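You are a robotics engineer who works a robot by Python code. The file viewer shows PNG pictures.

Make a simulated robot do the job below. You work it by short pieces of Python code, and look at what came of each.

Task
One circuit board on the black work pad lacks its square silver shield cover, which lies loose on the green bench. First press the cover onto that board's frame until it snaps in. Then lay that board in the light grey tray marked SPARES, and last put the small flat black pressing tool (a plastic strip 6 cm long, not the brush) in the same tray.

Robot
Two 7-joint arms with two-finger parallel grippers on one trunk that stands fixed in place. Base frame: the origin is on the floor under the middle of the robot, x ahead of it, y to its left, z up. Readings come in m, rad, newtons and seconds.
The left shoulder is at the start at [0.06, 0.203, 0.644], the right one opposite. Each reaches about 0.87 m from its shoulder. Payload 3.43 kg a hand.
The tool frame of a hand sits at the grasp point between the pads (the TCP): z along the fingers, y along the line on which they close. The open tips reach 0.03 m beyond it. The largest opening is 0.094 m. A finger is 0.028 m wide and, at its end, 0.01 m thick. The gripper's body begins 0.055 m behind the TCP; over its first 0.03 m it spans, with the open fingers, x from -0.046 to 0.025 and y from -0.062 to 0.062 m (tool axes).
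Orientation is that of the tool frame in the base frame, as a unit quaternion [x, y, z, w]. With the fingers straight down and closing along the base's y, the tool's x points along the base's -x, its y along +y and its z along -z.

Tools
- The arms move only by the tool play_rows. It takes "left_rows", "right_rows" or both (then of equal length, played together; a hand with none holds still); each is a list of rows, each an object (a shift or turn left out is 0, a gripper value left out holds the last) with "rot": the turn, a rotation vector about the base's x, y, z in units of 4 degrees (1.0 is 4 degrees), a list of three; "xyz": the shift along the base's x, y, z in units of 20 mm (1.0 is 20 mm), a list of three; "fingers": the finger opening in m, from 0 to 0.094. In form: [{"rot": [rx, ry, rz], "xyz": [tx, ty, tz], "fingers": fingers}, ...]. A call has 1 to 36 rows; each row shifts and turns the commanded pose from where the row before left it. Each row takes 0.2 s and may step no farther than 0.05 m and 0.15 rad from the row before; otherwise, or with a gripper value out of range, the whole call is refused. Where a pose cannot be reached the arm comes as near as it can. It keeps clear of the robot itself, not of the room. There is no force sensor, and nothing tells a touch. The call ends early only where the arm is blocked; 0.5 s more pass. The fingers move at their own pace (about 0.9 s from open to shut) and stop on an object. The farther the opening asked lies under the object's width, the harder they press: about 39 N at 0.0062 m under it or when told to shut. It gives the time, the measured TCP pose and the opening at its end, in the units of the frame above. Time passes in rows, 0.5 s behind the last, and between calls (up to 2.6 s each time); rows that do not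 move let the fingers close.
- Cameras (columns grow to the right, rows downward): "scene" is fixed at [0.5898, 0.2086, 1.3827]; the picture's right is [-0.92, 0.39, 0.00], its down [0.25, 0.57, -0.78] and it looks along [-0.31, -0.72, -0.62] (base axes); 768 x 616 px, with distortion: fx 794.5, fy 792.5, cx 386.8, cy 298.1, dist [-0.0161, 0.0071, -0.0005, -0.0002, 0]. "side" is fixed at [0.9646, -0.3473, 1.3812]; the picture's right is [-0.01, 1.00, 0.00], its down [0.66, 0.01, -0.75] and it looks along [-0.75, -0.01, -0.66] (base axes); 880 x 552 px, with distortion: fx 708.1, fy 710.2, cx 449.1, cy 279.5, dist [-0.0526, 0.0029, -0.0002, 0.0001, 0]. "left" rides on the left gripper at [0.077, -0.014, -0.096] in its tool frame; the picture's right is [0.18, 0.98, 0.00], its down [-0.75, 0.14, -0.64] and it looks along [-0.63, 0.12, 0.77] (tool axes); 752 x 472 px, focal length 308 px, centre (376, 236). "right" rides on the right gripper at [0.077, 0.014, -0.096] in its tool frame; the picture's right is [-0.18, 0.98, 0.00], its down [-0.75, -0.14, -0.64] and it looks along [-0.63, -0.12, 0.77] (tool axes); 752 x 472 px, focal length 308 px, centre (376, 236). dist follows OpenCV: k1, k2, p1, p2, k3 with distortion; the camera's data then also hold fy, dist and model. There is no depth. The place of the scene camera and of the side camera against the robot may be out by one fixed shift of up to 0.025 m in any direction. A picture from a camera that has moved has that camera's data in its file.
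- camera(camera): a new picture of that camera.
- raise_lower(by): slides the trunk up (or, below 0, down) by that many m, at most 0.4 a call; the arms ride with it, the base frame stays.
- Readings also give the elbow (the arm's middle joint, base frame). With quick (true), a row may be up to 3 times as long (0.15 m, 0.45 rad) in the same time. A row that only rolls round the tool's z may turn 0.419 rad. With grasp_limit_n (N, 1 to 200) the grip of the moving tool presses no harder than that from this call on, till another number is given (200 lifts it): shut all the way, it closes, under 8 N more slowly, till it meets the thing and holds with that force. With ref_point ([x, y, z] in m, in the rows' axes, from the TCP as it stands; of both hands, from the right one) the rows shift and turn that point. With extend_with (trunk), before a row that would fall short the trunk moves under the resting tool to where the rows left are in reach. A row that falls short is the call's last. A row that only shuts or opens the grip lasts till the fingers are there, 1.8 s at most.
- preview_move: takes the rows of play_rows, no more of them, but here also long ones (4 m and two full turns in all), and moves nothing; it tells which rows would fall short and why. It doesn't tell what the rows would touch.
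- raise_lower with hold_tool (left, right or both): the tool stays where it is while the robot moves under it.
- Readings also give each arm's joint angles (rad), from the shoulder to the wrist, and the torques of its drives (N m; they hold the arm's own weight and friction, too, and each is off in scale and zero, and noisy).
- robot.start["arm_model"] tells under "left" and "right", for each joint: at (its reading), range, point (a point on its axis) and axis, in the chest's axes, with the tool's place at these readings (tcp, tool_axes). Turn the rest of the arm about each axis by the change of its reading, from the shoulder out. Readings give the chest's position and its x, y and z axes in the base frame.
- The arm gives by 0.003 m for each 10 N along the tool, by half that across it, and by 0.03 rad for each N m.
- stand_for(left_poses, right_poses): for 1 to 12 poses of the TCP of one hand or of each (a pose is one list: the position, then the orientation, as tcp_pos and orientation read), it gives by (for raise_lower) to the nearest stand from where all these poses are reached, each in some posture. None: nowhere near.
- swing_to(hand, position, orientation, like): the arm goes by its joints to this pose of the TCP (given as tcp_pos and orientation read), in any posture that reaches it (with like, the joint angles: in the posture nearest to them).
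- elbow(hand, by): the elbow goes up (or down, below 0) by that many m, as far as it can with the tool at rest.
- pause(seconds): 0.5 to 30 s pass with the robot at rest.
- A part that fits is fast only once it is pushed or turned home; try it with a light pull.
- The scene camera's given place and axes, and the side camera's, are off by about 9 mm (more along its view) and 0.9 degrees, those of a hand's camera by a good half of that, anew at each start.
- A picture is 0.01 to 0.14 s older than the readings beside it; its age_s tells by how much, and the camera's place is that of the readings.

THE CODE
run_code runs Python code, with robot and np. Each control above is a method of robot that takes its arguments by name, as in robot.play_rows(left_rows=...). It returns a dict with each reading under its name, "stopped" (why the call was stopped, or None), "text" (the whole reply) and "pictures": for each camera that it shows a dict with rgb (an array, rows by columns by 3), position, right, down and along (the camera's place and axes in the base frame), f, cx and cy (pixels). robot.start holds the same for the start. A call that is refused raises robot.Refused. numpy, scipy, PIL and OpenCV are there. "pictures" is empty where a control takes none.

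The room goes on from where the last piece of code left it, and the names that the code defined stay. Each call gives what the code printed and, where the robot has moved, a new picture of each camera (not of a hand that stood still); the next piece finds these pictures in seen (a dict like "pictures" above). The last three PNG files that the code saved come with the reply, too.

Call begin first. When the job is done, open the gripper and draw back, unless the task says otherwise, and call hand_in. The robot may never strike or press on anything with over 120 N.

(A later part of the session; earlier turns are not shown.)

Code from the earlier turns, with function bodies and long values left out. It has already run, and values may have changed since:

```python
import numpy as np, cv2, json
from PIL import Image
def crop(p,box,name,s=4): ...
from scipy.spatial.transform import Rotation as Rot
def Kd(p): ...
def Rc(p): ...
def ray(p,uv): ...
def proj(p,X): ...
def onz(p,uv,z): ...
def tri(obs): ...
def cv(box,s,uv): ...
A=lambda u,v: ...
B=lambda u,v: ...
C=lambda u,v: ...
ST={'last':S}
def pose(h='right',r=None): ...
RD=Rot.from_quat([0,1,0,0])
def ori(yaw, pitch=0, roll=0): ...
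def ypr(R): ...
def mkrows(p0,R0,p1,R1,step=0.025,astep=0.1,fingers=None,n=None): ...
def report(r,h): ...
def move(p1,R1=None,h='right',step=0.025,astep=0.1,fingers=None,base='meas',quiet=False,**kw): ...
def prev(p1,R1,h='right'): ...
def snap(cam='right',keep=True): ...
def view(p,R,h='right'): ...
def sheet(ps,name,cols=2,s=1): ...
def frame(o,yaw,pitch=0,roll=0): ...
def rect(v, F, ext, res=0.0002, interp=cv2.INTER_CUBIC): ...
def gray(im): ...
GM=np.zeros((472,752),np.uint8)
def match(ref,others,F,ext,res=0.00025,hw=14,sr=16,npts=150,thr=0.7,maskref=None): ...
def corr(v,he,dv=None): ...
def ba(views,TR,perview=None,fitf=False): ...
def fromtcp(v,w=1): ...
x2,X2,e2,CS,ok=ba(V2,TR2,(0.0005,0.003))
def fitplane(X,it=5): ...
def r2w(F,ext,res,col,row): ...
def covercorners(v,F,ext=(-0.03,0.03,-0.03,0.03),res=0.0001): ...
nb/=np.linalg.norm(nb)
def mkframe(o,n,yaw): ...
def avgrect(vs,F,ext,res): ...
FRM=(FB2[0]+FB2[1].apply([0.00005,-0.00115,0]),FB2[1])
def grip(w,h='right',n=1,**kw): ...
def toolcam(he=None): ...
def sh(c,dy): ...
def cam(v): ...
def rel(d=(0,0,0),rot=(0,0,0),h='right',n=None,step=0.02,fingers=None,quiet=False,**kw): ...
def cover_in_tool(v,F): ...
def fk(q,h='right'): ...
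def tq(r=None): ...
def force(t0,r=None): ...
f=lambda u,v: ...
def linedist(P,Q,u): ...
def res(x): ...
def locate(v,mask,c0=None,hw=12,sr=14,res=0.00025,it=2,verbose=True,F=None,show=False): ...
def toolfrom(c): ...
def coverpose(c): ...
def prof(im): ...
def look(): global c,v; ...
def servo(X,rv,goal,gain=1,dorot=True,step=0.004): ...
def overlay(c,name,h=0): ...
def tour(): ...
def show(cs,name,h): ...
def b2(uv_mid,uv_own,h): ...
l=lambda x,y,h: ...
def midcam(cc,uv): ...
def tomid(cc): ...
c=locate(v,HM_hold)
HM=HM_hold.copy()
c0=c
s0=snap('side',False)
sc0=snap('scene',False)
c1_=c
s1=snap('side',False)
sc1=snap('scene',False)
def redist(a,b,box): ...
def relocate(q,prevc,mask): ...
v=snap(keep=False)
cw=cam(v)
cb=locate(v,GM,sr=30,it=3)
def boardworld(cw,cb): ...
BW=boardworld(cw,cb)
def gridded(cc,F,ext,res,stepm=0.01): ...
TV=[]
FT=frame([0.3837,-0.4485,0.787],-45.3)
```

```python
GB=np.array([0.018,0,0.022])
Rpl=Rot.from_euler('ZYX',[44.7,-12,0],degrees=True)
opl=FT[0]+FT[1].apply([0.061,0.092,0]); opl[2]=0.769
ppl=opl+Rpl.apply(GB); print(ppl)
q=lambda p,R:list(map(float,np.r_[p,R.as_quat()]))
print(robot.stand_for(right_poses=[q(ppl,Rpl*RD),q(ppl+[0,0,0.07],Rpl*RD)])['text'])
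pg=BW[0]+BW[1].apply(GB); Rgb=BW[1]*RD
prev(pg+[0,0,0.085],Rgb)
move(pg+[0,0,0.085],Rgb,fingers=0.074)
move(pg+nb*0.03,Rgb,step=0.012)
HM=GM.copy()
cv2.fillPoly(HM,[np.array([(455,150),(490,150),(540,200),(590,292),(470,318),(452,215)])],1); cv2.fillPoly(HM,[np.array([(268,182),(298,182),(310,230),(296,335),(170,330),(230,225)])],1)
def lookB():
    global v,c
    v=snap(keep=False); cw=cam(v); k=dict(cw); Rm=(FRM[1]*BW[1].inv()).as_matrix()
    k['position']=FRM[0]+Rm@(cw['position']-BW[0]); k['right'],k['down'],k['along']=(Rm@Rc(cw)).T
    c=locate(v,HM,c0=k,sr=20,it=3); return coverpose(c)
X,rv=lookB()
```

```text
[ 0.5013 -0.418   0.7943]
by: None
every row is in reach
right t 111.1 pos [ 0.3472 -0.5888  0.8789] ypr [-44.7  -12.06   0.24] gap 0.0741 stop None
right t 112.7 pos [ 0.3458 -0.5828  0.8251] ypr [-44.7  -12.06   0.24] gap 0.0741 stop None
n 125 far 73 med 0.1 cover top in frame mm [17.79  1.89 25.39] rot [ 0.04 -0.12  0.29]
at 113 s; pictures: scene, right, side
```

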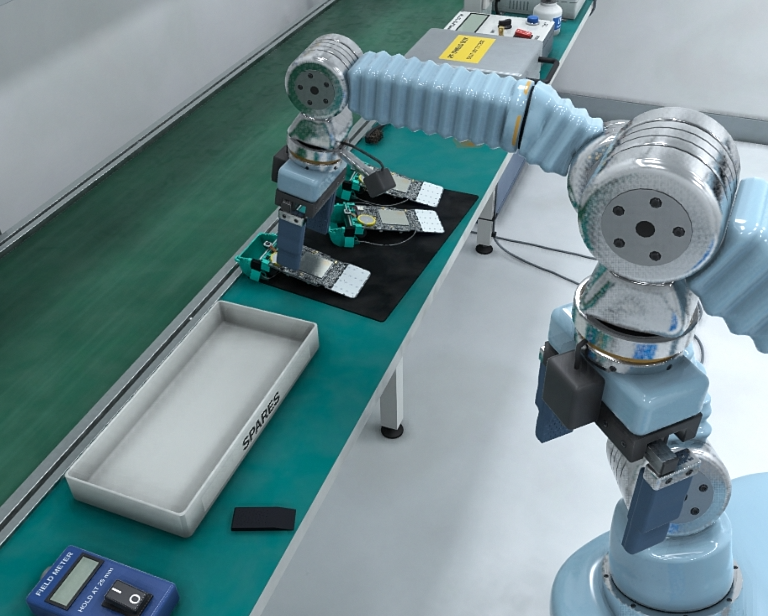

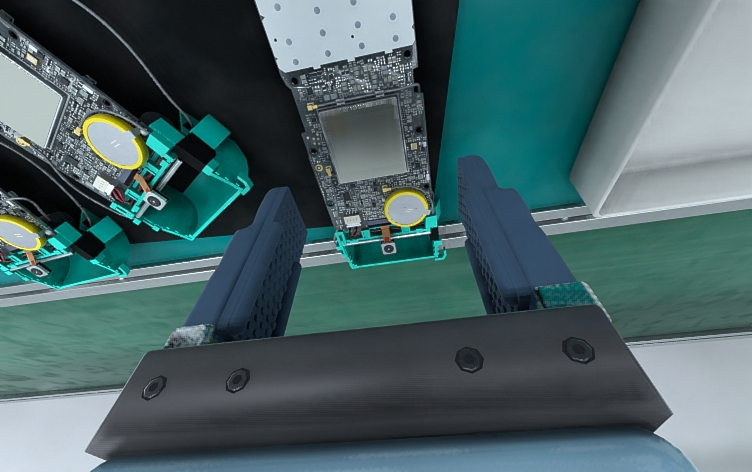

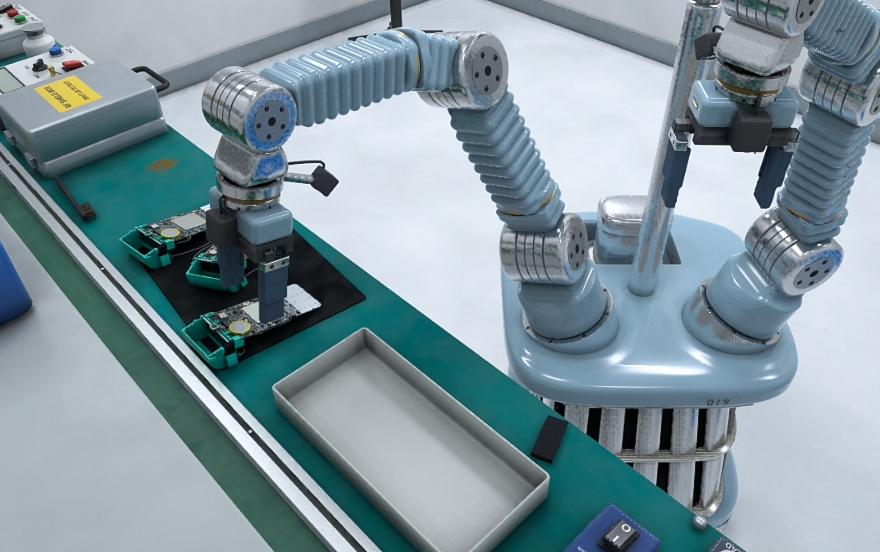

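```python
def prevpath(poses,h='right'):
    p0,R0=pose(h); rows=[]
    for p1,R1 in poses:
        rows+=mkrows(p0,R0,np.array(p1),R1,0.05,0.15); p0,R0=np.array(p1),R1
    print(len(rows),robot.preview_move(**{h+'_rows':rows})['text'])
p0,R0=pose()
for yaw,y0 in ((44.7,0.092),(-135.3,0.110)):
    Rpl=Rot.from_euler('ZYX',[yaw,-12,0],degrees=True)
    opl=FT[0]+FT[1].apply([0.061,y0,0]); opl[2]=0.769; ppl=opl+Rpl.apply(GB); print(yaw,ppl)
    prevpath([(p0+[0,0,0.035],R0),(ppl+[0,0,0.065],Rpl*RD),(ppl,Rpl*RD)])
    for dz in (0,0.065): print(robot.stand_for(right_poses=[q(ppl+[0,0,dz],Rpl*RD)])['text'])
print(ST['last']['text'])
```

```text
44.7 [ 0.5013 -0.418   0.7943]
14 every row is in reach
by: 0.0
by: None
-135.3 [ 0.4955 -0.4237  0.7943]
14 every row is in reach
by: 0.0
by: None
time: 112.7
left_tcp_pos: [0.3073, -0.0581, 0.9395]
left_orientation: [0.0, 1.0, 0.001, 0.0]
left_finger_gap: 0.0942
left_joint angles: [-1.241, 0.44, -0.354, 0.99, -0.075, 2.011, 0.874]
left_joint torques: [-3.05, -7.7, -0.42, -5.69, -0.02, 0.02, 0.1]
left_elbow: [0.1306, 0.1522, 0.9796]
right_tcp_pos: [0.3458, -0.5828, 0.8251]
right_orientation: [0.378, 0.92, -0.038, 0.098]
right_finger_gap: 0.0741
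right_joint angles: [0.431, -0.014, -0.22, 1.26, -0.293, 1.463, 0.068]
right_joint torques: [-2.2, -9.79, 1.69, -7.21, 0.06, -0.09, 0.03]
right_elbow: [0.0861, -0.3387, 0.9566]
right joints allow a turn about the tool's z of: [2.793, -2.967]
trunk travel left (down, up): [-0.199, 0.051]
chest position: [0.0002, -0.0009, 0.6438]
chest axes: [[1.0, 0.0, -0.0014], [0.0, 1.0, 0.0016], [0.0014, -0.0016, 1.0]]
at 113 s; pictures: scene, side
```

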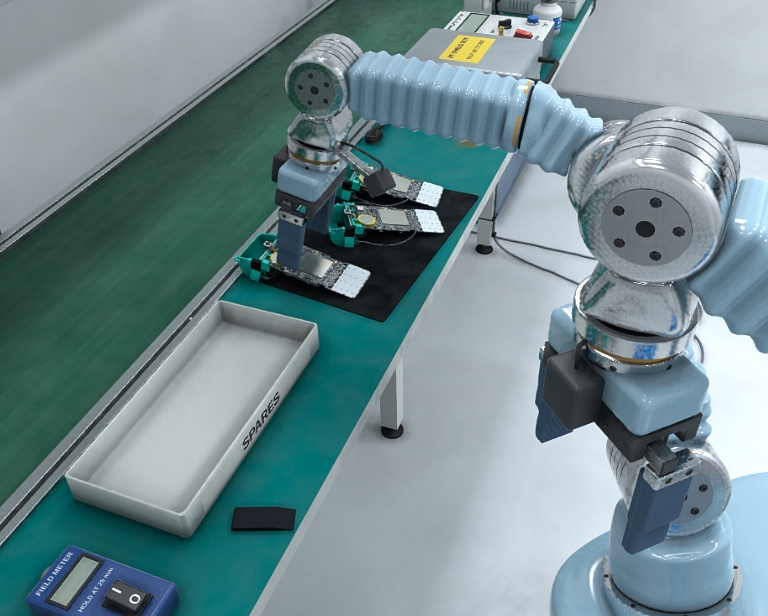

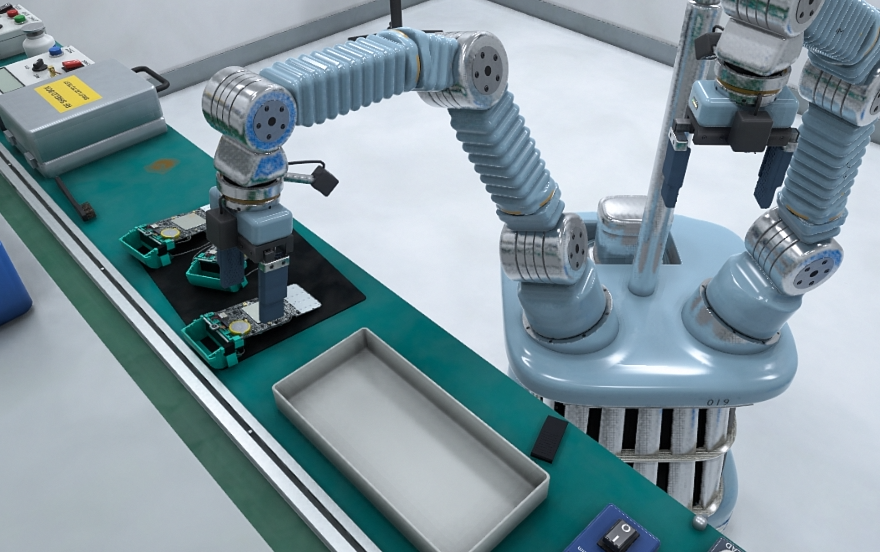

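```python
servo(X,rv,(0.018,0,0.008),step=0.006); X,rv=lookB(); t0=tq()
servo(X,rv,(0.018,0,-0.006),step=0.004,dorot=False); X,rv=lookB(); print(force(t0).round(1))
grip(0.05,grasp_limit_n=20); ST['last']=robot.pause(seconds=0.5); report(ST['last'],'right'); X,rv=lookB(); cg=c; pgrasp=pose()
```

```text
n 120 far 68 med 0.11 cover top in frame mm [18.62 -0.69  6.81] rot [-0.06  0.04 -0.18]
n 113 far 59 med 0.12 cover top in frame mm [18.    0.86 -5.66] rot [-0.15  0.08 -0.17]
[-0.2  0.8  1.1]
right t 116.5 pos [ 0.3497 -0.5892  0.7942] ypr [-45.2  -11.75   0.16] gap 0.0594 stop None
right t 117.0 pos [ 0.3498 -0.589   0.7942] ypr [-45.2  -11.75   0.16] gap 0.0594 stop None
n 101 far 47 med 0.14 cover top in frame mm [18.15  0.06 -6.51] rot [-0.12  0.27 -0.17]
at 117 s; pictures: scene, right, side
```

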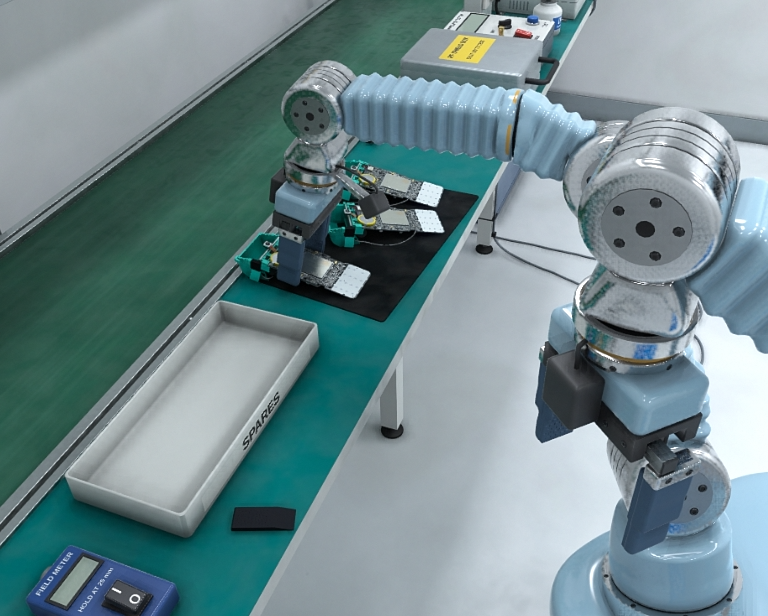

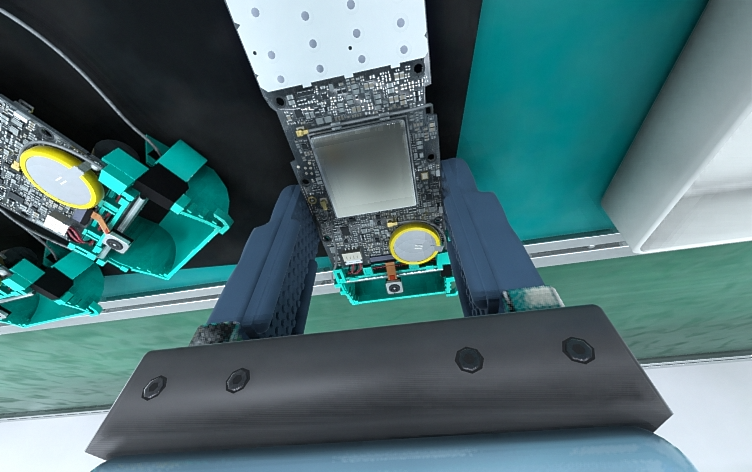

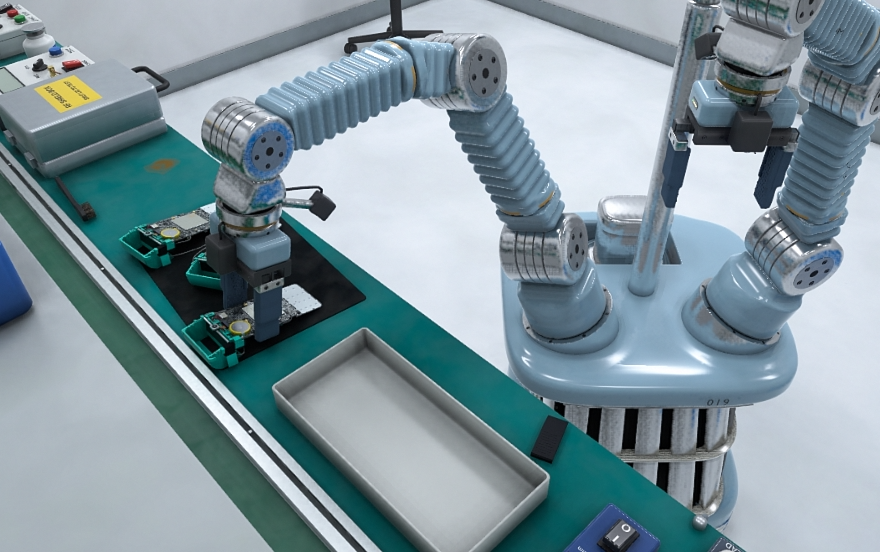

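```python
def held():
    global v
    v=snap(keep=False); return coverpose(relocate(v,cg,HM))
rel((0,0,0.012),step=0.003); held()
rel((0,0,0.053),step=0.008); held()
```

```text
right t 118.2 pos [ 0.3511 -0.5876  0.8063] ypr [-45.04 -11.79   0.04] gap 0.0594 stop None
n 104 far 51 med 0.14 cover top in frame mm [18.15  0.06 -6.51] rot [-0.06  0.27 -0.16]
right t 120.2 pos [ 0.3501 -0.5883  0.8598] ypr [-45.05 -11.64   0.1 ] gap 0.05 stop None
n 4 far 2 med 0.05 cover top in frame mm [15.19 -1.78 -8.26] rot [-6.61  0.57 -2.26]
at 120 s; pictures: scene, right, side
```

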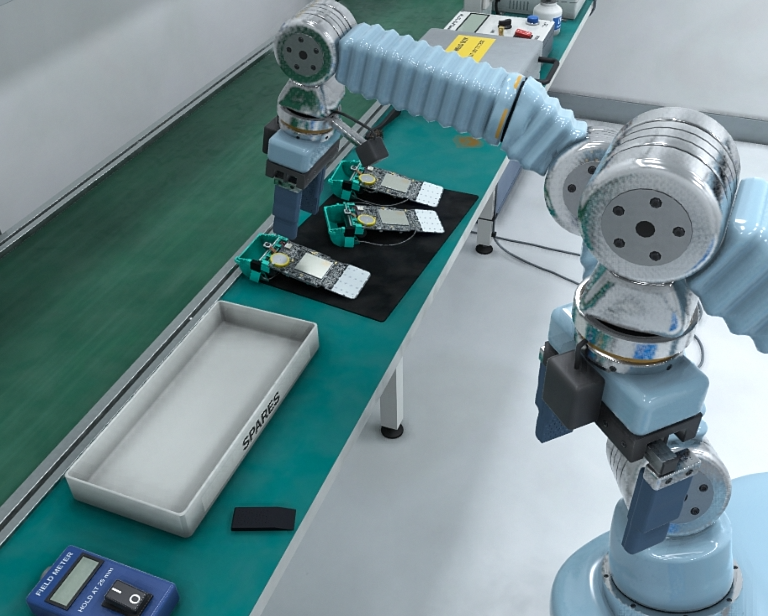

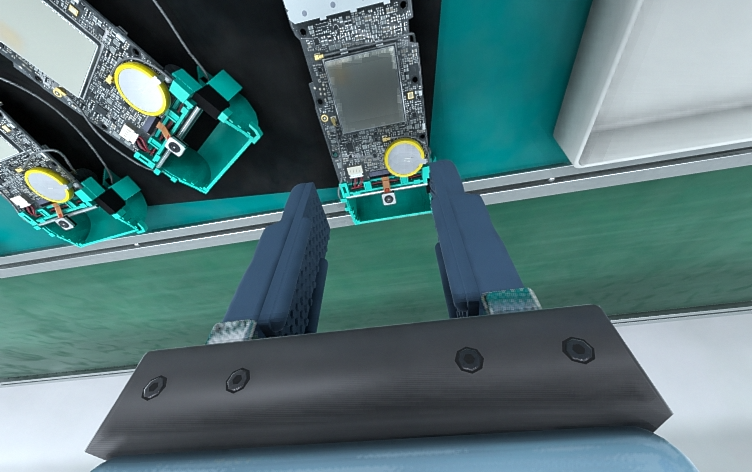

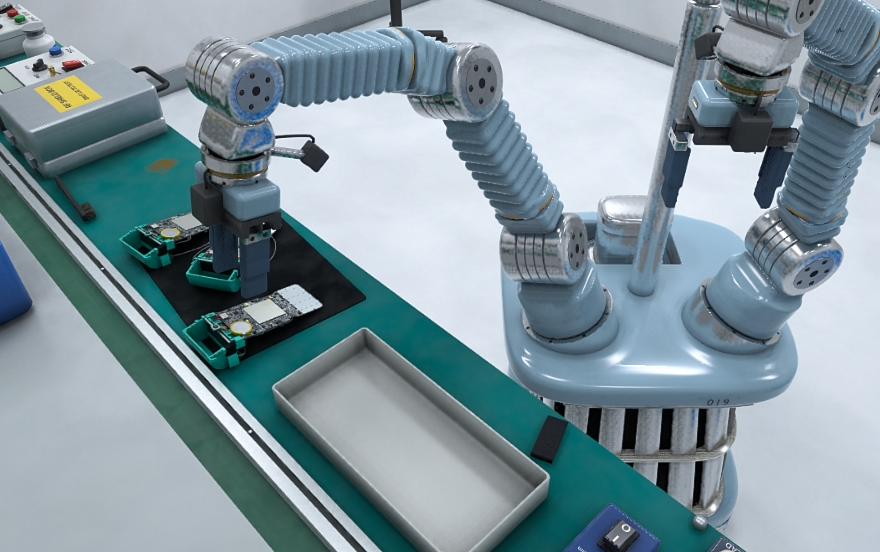

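```python
print(ST['last']['text'])
grip(0.094,grasp_limit_n=200)
move(pose()[0]+BW[1].apply([-0.025,0,0]))
HM0=HM; HM=GM
X,rv=lookB(); BW=boardworld(cam(v),c); print(BW[0],BW[1].as_euler('ZYX',degrees=True))
show([c],'a.png',0.002)
sc=snap('scene',False); sd=snap('side',False)
sheet([sd['rgb'][265:385,170:340],sc['rgb'][205:325,220:390]],'b.png',2,5)
```

```text
time: 120.2
left_tcp_pos: [0.3073, -0.0581, 0.9395]
left_orientation: [0.0, 1.0, 0.001, 0.0]
left_finger_gap: 0.0942
left_joint angles: [-1.241, 0.44, -0.354, 0.99, -0.075, 2.011, 0.874]
left_joint torques: [-3.1, -7.73, -0.3, -5.8, -0.01, 0.03, 0.13]
left_elbow: [0.1289, 0.1486, 0.9772]
right_tcp_pos: [0.3501, -0.5883, 0.8598]
right_orientation: [0.381, 0.919, -0.038, 0.094]
right_finger_gap: 0.05
right_joint angles: [0.428, 0.052, -0.223, 1.058, -0.279, 1.604, 0.044]
right_joint torques: [-2.28, -10.83, 1.4, -6.61, 0.02, -0.2, 0.06]
right_elbow: [0.1054, -0.3446, 0.955]
right joints allow a turn about the tool's z of: [2.967, -2.967]
trunk travel left (down, up): [-0.199, 0.051]
chest position: [0.0013, -0.002, 0.6435]
chest axes: [[1.0, 0.0, -0.0015], [0.0, 1.0, 0.0016], [0.0015, -0.0016, 1.0]]
right t 121.0 pos [ 0.3505 -0.5879  0.86  ] ypr [-45.14 -11.42   0.03] gap 0.0937 stop None
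right t 121.9 pos [ 0.3336 -0.5712  0.8547] ypr [-45.04 -11.53   0.06] gap 0.0937 stop None
n 137 far 73 med 0.08 cover top in frame mm [ 7.79 -1.04 58.29] rot [-0.05  0.23 -0.23]
[ 0.3414 -0.577   0.7694] [-44.8317 -11.7758   0.071 ]
at 122 s; pictures: scene, right, side, a.png, b.png
```

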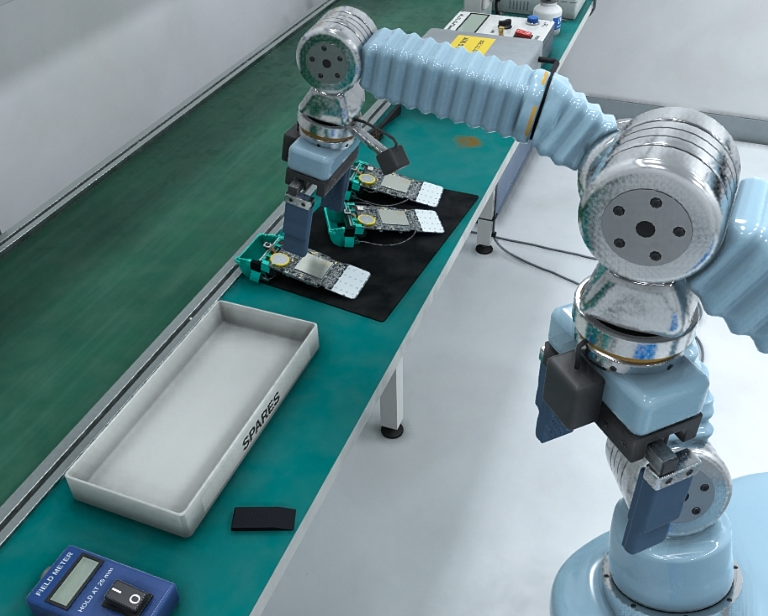

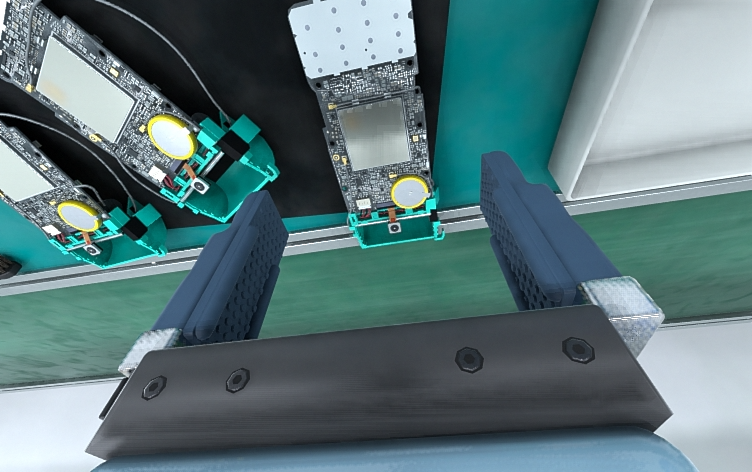

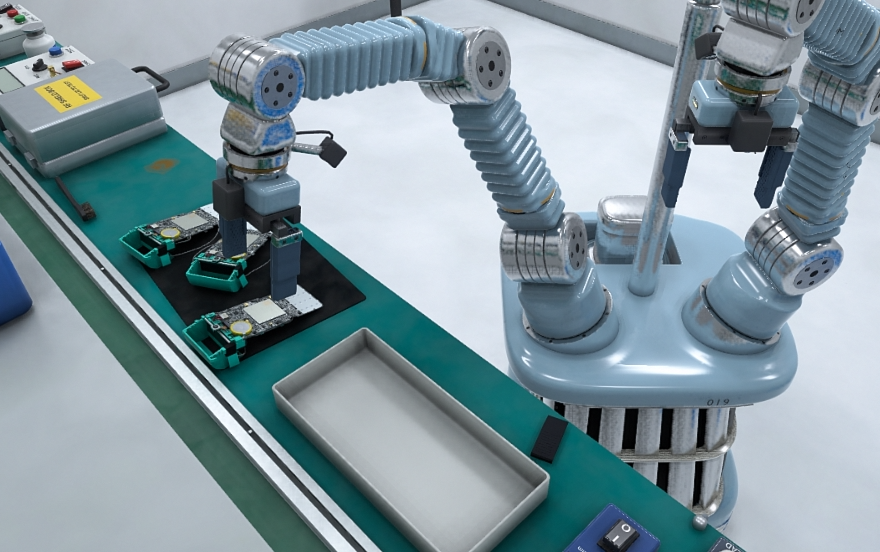

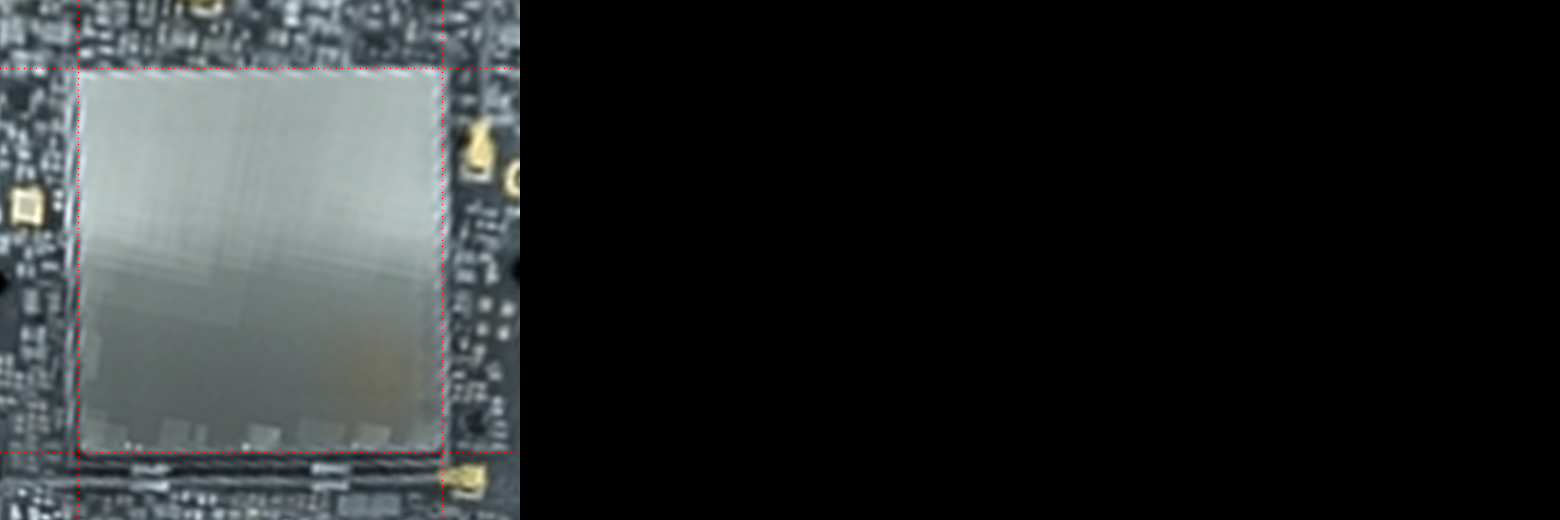

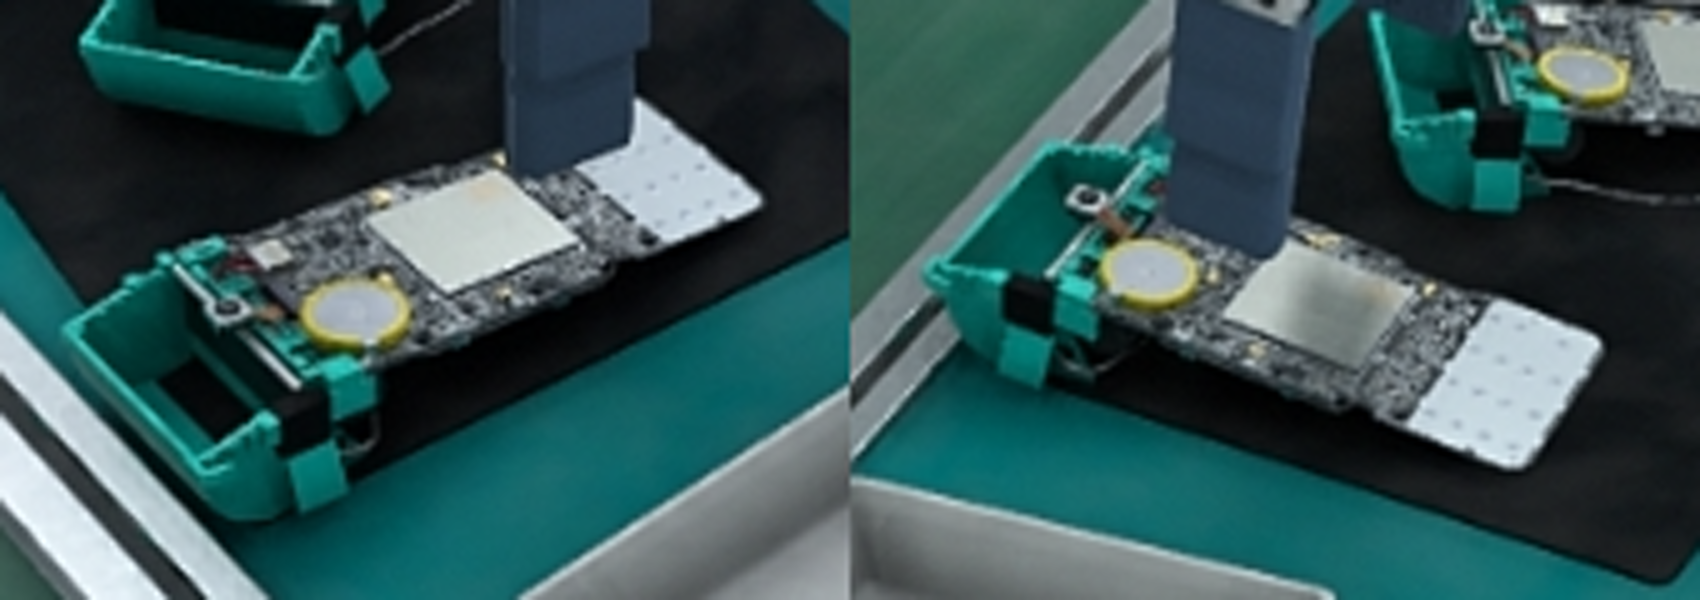

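```python
grip(0.074); HM=HM0
X,rv=lookB(); servo(X,rv,(0.020,0,0.025),step=0.01); X,rv=lookB()
servo(X,rv,(0.020,0,0.006),step=0.006); X,rv=lookB(); t0=tq()
servo(X,rv,(0.020,0,-0.009),step=0.004,dorot=False); X,rv=lookB(); print(force(t0).round(1))
grip(0.0,grasp_limit_n=32); ST['last']=robot.pause(seconds=1.0); report(ST['last'],'right'); X,rv=lookB(); cg=c; pgrasp=pose(); t0=tq()
for dz in (0.004,0.004,0.004):
    rel((0,0,dz),step=0.002); held(); print(force(t0).round(1))
    if ST['last']['right_finger_gap']<0.055: break
ST['last']=robot.pause(seconds=3); report(ST['last'],'right'); held()
```

```text
right t 122.5 pos [ 0.3336 -0.5709  0.8548] ypr [-45.16 -11.38   0.13] gap 0.0737 stop None
n 138 far 74 med 0.08 cover top in frame mm [ 7.63 -0.79 58.52] rot [-0.04  0.42 -0.23]
n 126 far 73 med 0.09 cover top in frame mm [19.89 -0.3  24.56] rot [ 0.13  0.12 -0.29]
n 120 far 67 med 0.11 cover top in frame mm [20.62  0.97  7.49] rot [-0.19 -0.28  0.3 ]
n 107 far 56 med 0.15 cover top in frame mm [ 19.85   0.   -10.32] rot [-0.22 -0.33  0.26]
[ 0.3 -0.2  0.1]
right t 127.2 pos [ 0.3513 -0.5876  0.7901] ypr [-44.67 -12.04  -0.02] gap 0.0591 stop None
right t 128.2 pos [ 0.3513 -0.5877  0.7901] ypr [-44.67 -12.04  -0.02] gap 0.0591 stop None
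n 101 far 48 med 0.15 cover top in frame mm [ 19.56   0.06 -10.75] rot [-0.13 -0.25  0.27]
right t 128.9 pos [ 0.3525 -0.588   0.7932] ypr [-44.67 -12.04  -0.02] gap 0.0591 stop None
n 99 far 47 med 0.15 cover top in frame mm [ 19.56   0.06 -10.76] rot [-0.16 -0.26  0.27]
[-0.4  0.8 -0.2]
right t 129.7 pos [ 0.3516 -0.5874  0.7979] ypr [-44.67 -12.04  -0.02] gap 0.0591 stop None
n 99 far 47 med 0.15 cover top in frame mm [ 19.56   0.06 -10.74] rot [-0.15 -0.25  0.28]
[ 0.4 -1.2 -0.8]
right t 130.3 pos [ 0.3502 -0.5872  0.8032] ypr [-44.67 -11.94  -0.06] gap 0.0591 stop None
n 99 far 47 med 0.15 cover top in frame mm [ 19.56   0.06 -10.76] rot [-0.17 -0.26  0.28]
[-0.9 -0.1 -0.6]
right t 133.3 pos [ 0.3503 -0.5873  0.8033] ypr [-44.67 -12.04  -0.02] gap 0.0591 stop None
n 100 far 47 med 0.14 cover top in frame mm [ 19.55   0.06 -10.74] rot [-0.16 -0.26  0.28]
at 133 s; pictures: scene, right, side
```

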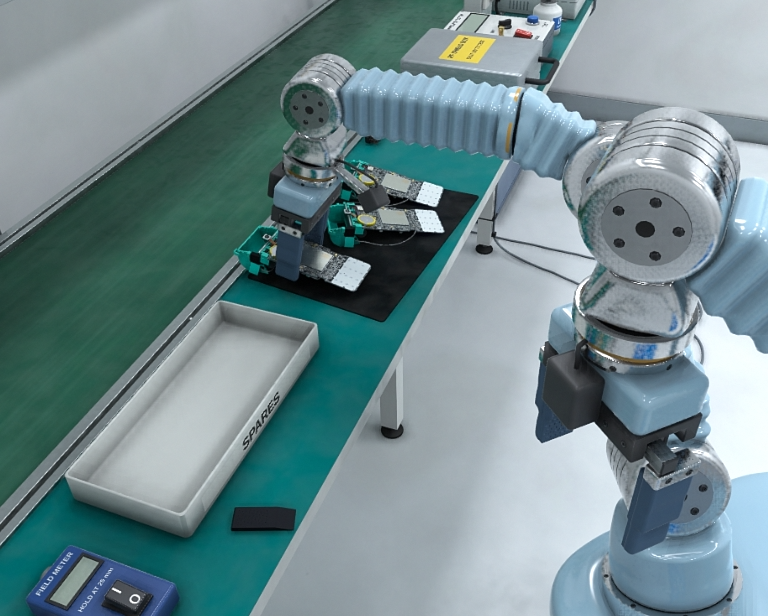

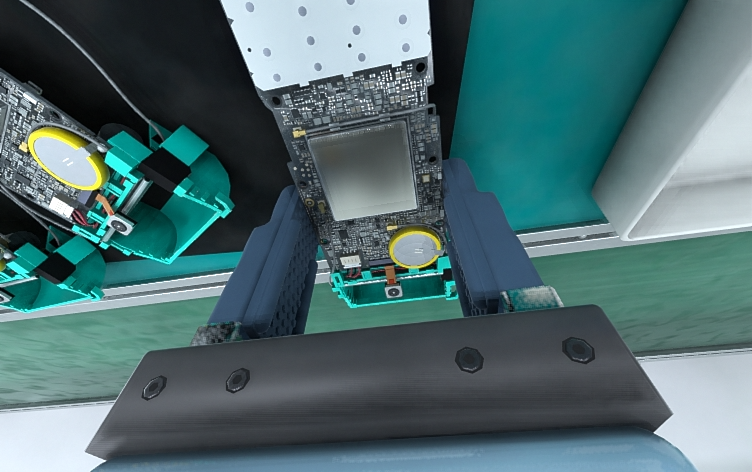

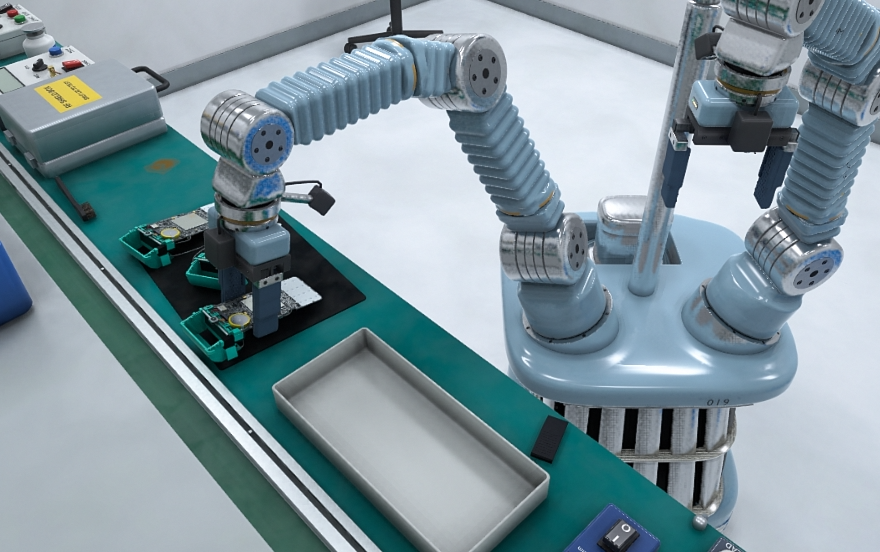

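```python
for i in range(6):
    rel((0,0,0.007),step=0.0035); held(); print('  ',force(t0).round(1))
    if ST['last']['right_finger_gap']<0.055: break
```

```text
right t 134.0 pos [ 0.3518 -0.5872  0.8097] ypr [-44.67 -12.04  -0.02] gap 0.0591 stop None
n 98 far 47 med 0.15 cover top in frame mm [ 19.56   0.06 -10.75] rot [-0.16 -0.25  0.28]
   [-0.7 -0.1 -0.3]
right t 134.7 pos [ 0.3513 -0.5889  0.8166] ypr [-44.67 -12.04  -0.02] gap 0.0591 stop None
n 99 far 47 med 0.15 cover top in frame mm [ 19.55   0.08 -10.73] rot [-0.12 -0.26  0.29]
   [-0.3  0.3 -0. ]
right t 135.5 pos [ 0.3507 -0.5887  0.8225] ypr [-44.67 -12.04  -0.02] gap 0.0591 stop None
n 101 far 49 med 0.13 cover top in frame mm [ 19.56   0.08 -10.74] rot [-0.07 -0.26  0.29]
   [-0.4 -0.5 -0. ]
right t 136.2 pos [ 0.351  -0.5882  0.8308] ypr [-44.67 -12.04  -0.02] gap 0.0591 stop None
n 99 far 48 med 0.14 cover top in frame mm [ 19.55   0.08 -10.72] rot [-0.07 -0.26  0.29]
   [-0.2 -0.4  0.1]
right t 136.9 pos [ 0.3536 -0.5868  0.8375] ypr [-44.67 -12.04  -0.02] gap 0.0591 stop None
n 101 far 50 med 0.14 cover top in frame mm [ 19.55   0.08 -10.72] rot [-0.07 -0.25  0.29]
   [-0.4 -0.5 -0.4]
right t 137.8 pos [ 0.3516 -0.5875  0.8457] ypr [-44.67 -12.04  -0.02] gap 0.0591 stop None
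n 100 far 47 med 0.13 cover top in frame mm [ 19.54   0.08 -10.72] rot [-0.1  -0.23  0.29]
   [ 0.1 -0.6  0.1]
at 138 s; pictures: scene, right, side
```

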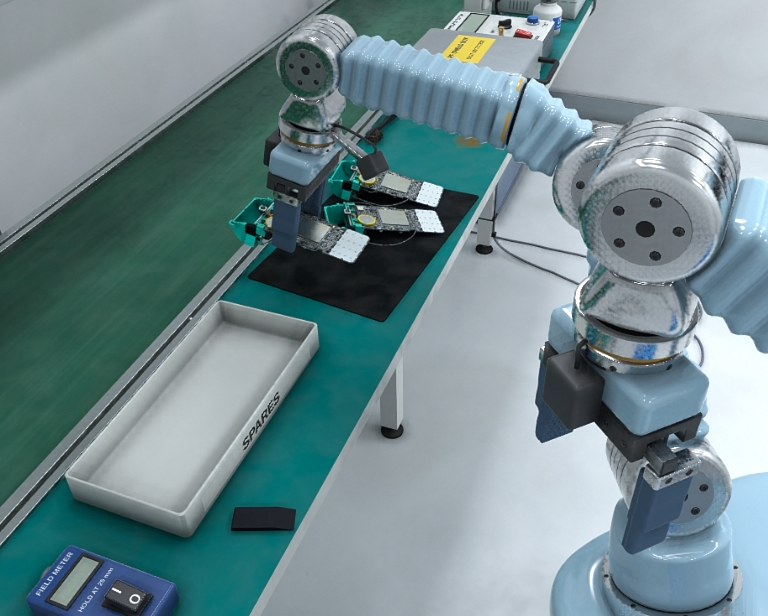

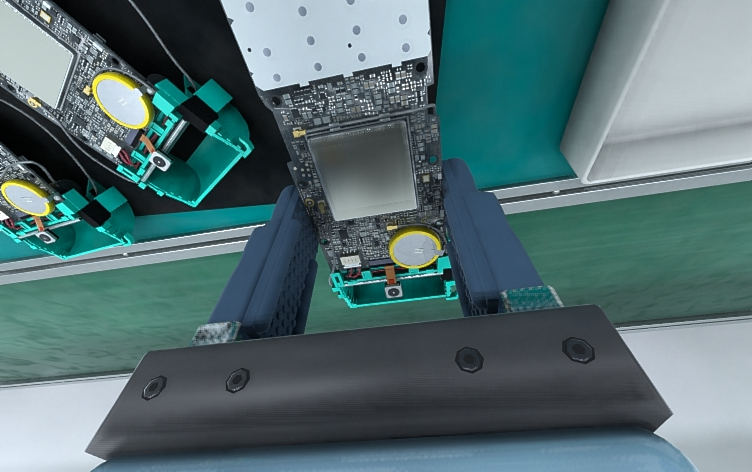

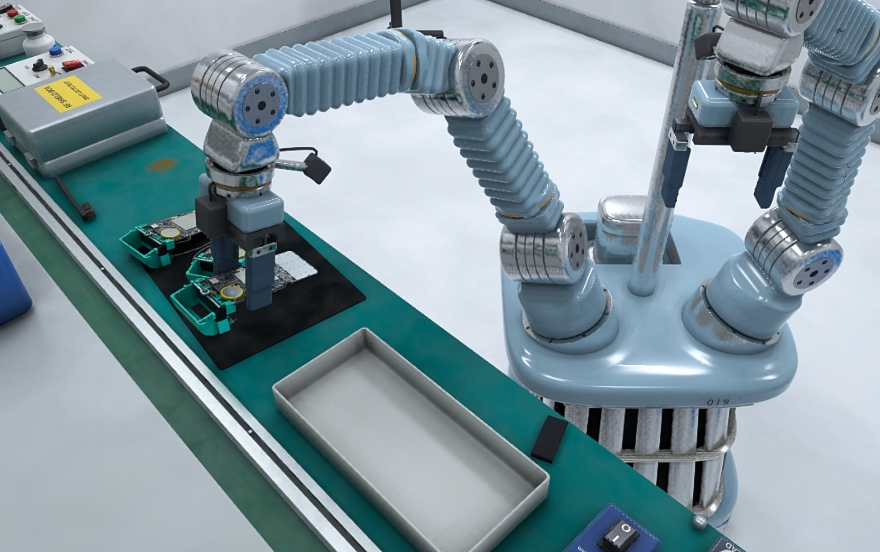

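```python
p0,R0=pose()
ppl=FT[0]+FT[1].apply([0.061,0.108,0]); ppl[2]=0.846
Rp=ori(44.7,-12.0,0)
prev(ppl,Rp)
mid=(p0+ppl)/2; Rm_=ori(0,-12,0)
move(mid,Rm_,step=0.012,astep=0.06); held()
if ST['last']['right_finger_gap']>0.055:
    move(ppl,Rp,step=0.012,astep=0.06); held()
cw=cam(v); Image.fromarray(gridded(cw,FT,(-0.04,0.16,-0.04,0.34),0.0004,0.02)).save('a.png')
```

```text
every row is in reach
right t 140.9 pos [ 0.4281 -0.502   0.844 ] ypr [  0.13 -12.05  -0.13] gap 0.0591 stop None
n 96 far 49 med 0.14 cover top in frame mm [ 19.53   0.09 -10.68] rot [-0.07 -0.24  0.27]
right t 143.9 pos [ 0.5021 -0.4168  0.8474] ypr [ 44.57 -12.41   0.  ] gap 0.0591 stop None
n 86 far 42 med 0.17 cover top in frame mm [ 19.51   0.07 -10.68] rot [-0.15 -0.18  0.25]
at 144 s; pictures: scene, right, side, a.png
```

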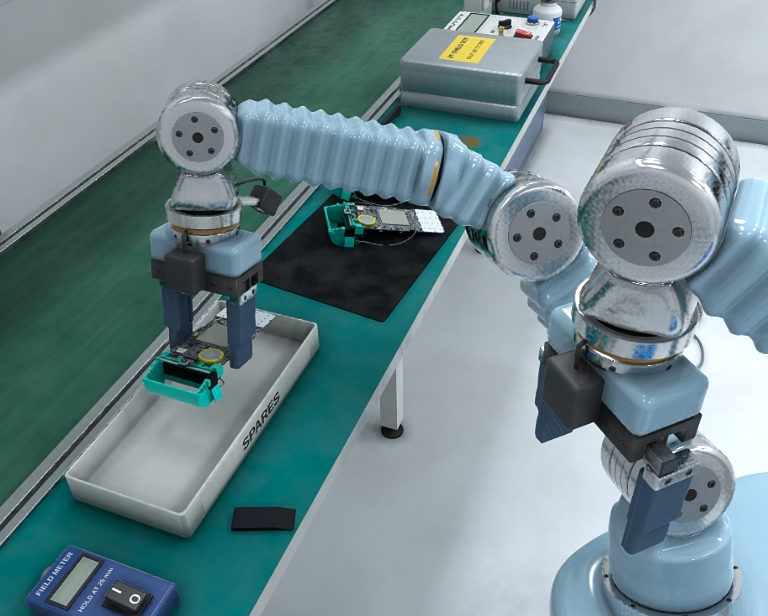

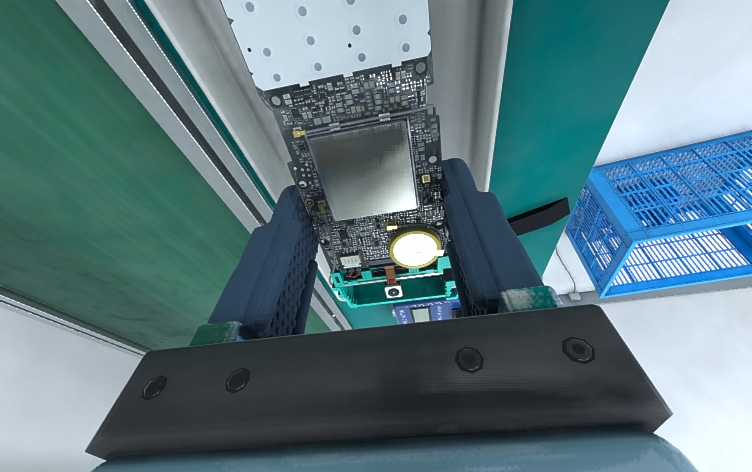

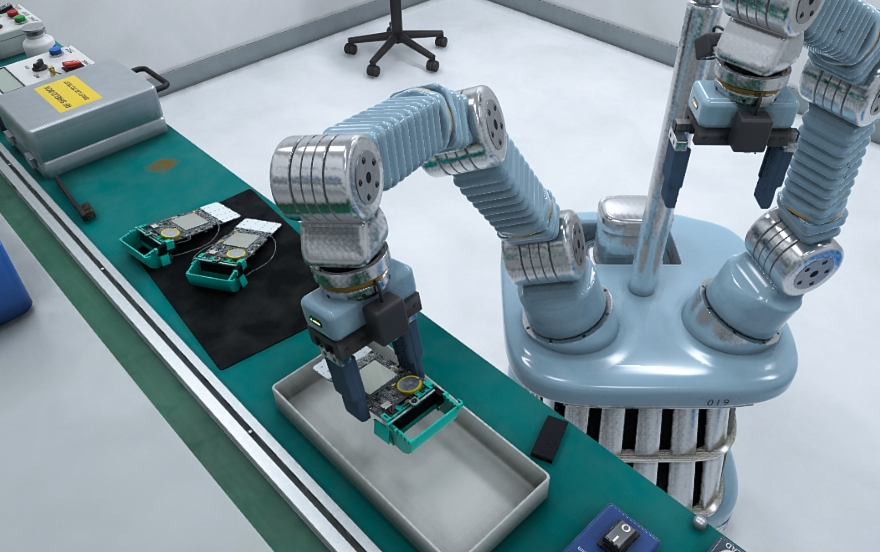

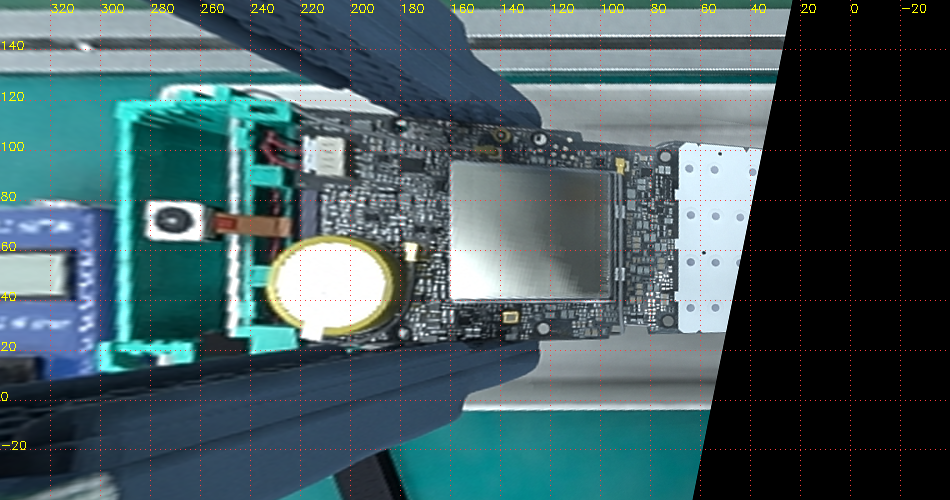

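```python
rel((0,0,0),rot=Rot.from_euler('z',44.6,degrees=True).apply([0,0.3,0]),quiet=True)
rel((0,0,0.812-pose()[0][2]),step=0.006); held()
rel((0,0,0.797-pose()[0][2]),step=0.004); held(); t0=tq()
for i in range(12):
    rel((0,0,-0.001),quiet=True); X,rv=held(); F=force(t0); print('  ',F.round(1),pose()[0])
    if F[2]>2.5: break
```

```text
right t 145.9 pos [ 0.5023 -0.4148  0.8105] ypr [ 44.68 -11.9   -0.05] gap 0.0591 stop None
n 89 far 41 med 0.17 cover top in frame mm [ 19.52   0.05 -10.69] rot [-0.18 -0.2   0.25]
right t 147.1 pos [ 0.5026 -0.4161  0.7983] ypr [ 44.68 -11.9   -0.05] gap 0.0591 stop None
n 100 far 48 med 0.18 cover top in frame mm [ 19.51   0.06 -10.67] rot [-0.18 -0.19  0.26]
n 95 far 44 med 0.17 cover top in frame mm [ 19.51   0.06 -10.66] rot [-0.19 -0.19  0.25]
   [ 1.9 -0.2 -0.7] [ 0.5028 -0.4169  0.797 ]
n 98 far 46 med 0.17 cover top in frame mm [ 19.51   0.07 -10.68] rot [-0.17 -0.17  0.26]
   [ 2.  -0.2 -0.6] [ 0.5031 -0.4154  0.7958]
n 97 far 47 med 0.17 cover top in frame mm [ 19.52   0.06 -10.66] rot [-0.14 -0.19  0.25]
   [ 1.8 -0.3 -0.7] [ 0.5018 -0.418   0.7948]
n 98 far 47 med 0.17 cover top in frame mm [ 19.52   0.07 -10.67] rot [-0.12 -0.21  0.26]
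   [ 1.  -0.5 -0.4] [ 0.5017 -0.418   0.7948]
n 97 far 46 med 0.17 cover top in frame mm [ 19.51   0.06 -10.67] rot [-0.17 -0.2   0.26]
   [ 1.3 -0.6 -0.6] [ 0.5028 -0.4159  0.7927]
n 99 far 48 med 0.16 cover top in frame mm [ 19.52   0.06 -10.67] rot [-0.16 -0.2   0.25]
   [ 2.  -0.1  0.2] [ 0.5025 -0.4168  0.7915]
n 98 far 48 med 0.18 cover top in frame mm [ 19.52   0.07 -10.68] rot [-0.14 -0.19  0.26]
   [ 1.5 -1.   2. ] [ 0.5025 -0.4167  0.7914]
n 96 far 46 med 0.17 cover top in frame mm [ 19.52   0.07 -10.68] rot [-0.11 -0.19  0.26]
   [1.  0.1 5.7] [ 0.5026 -0.4165  0.7912]
at 151 s; pictures: scene, right, side
```

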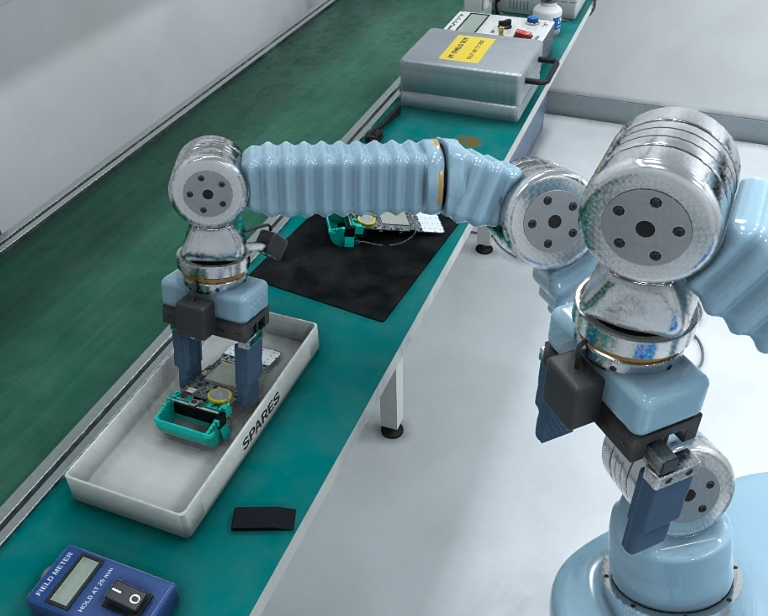

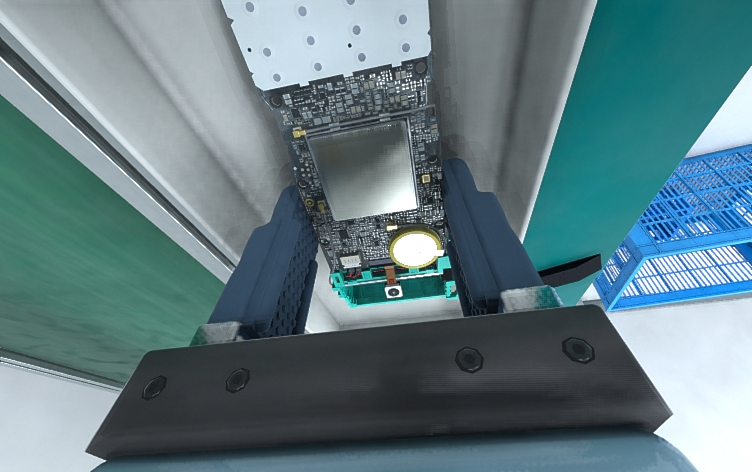

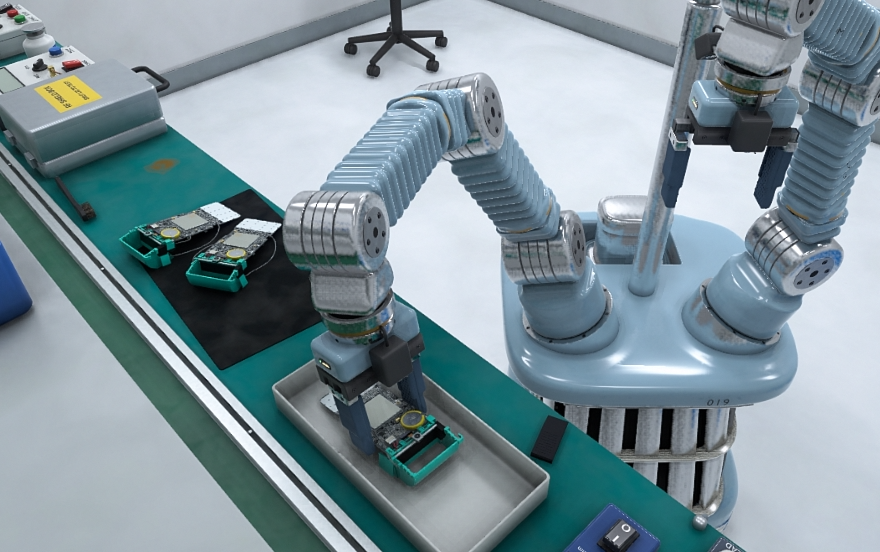

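```python
rel((0,0,0.001),quiet=True)
grip(0.072); ST['last']=robot.pause(seconds=0.5); report(ST['last'],'right'); held()
rel((0,0,0.02),step=0.005); rel((0,0,0.045),step=0.012)
vb=snap(keep=False)
TW=[TV[0]]
for p,o in [([0.52,-0.235,0.85],(-25,0,0)),([0.50,-0.24,0.85],(20,0,0))]:
    q_=view(p,ori(*o))
    if q_ is not None: TW.append(cam(q_))
FTL=frame([0.52,-0.22,0.754],-25)
Image.fromarray(np.hstack([gridded(q_,FTL,(-0.06,0.06,-0.05,0.05),0.0002,0.01) for q_ in TW])).save('a.png')
sheet([vb]+TW[1:],'b.png',2)
```

```text
right t 151.7 pos [ 0.5026 -0.4157  0.79  ] ypr [ 44.5  -11.97   0.18] gap 0.072 stop None
right t 152.2 pos [ 0.5025 -0.4157  0.7902] ypr [ 44.67 -11.94   0.06] gap 0.072 stop None
n 95 far 44 med 0.16 cover top in frame mm [ 19.51  -0.06 -11.79] rot [-0.01  0.15  0.2 ]
right t 153.3 pos [ 0.5031 -0.4168  0.8102] ypr [ 44.67 -11.94   0.06] gap 0.072 stop None
right t 154.5 pos [ 0.5022 -0.4155  0.8558] ypr [ 44.67 -11.94   0.06] gap 0.072 stop None
right t 157.5 pos [ 0.5205 -0.2364  0.8489] ypr [-25.41  -0.1   -0.45] gap 0.072 stop None
right t 159.5 pos [ 0.502  -0.2393  0.8521] ypr [20.73  0.01  0.58] gap 0.072 stop None
at 160 s; pictures: scene, right, side, a.png, b.png
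```

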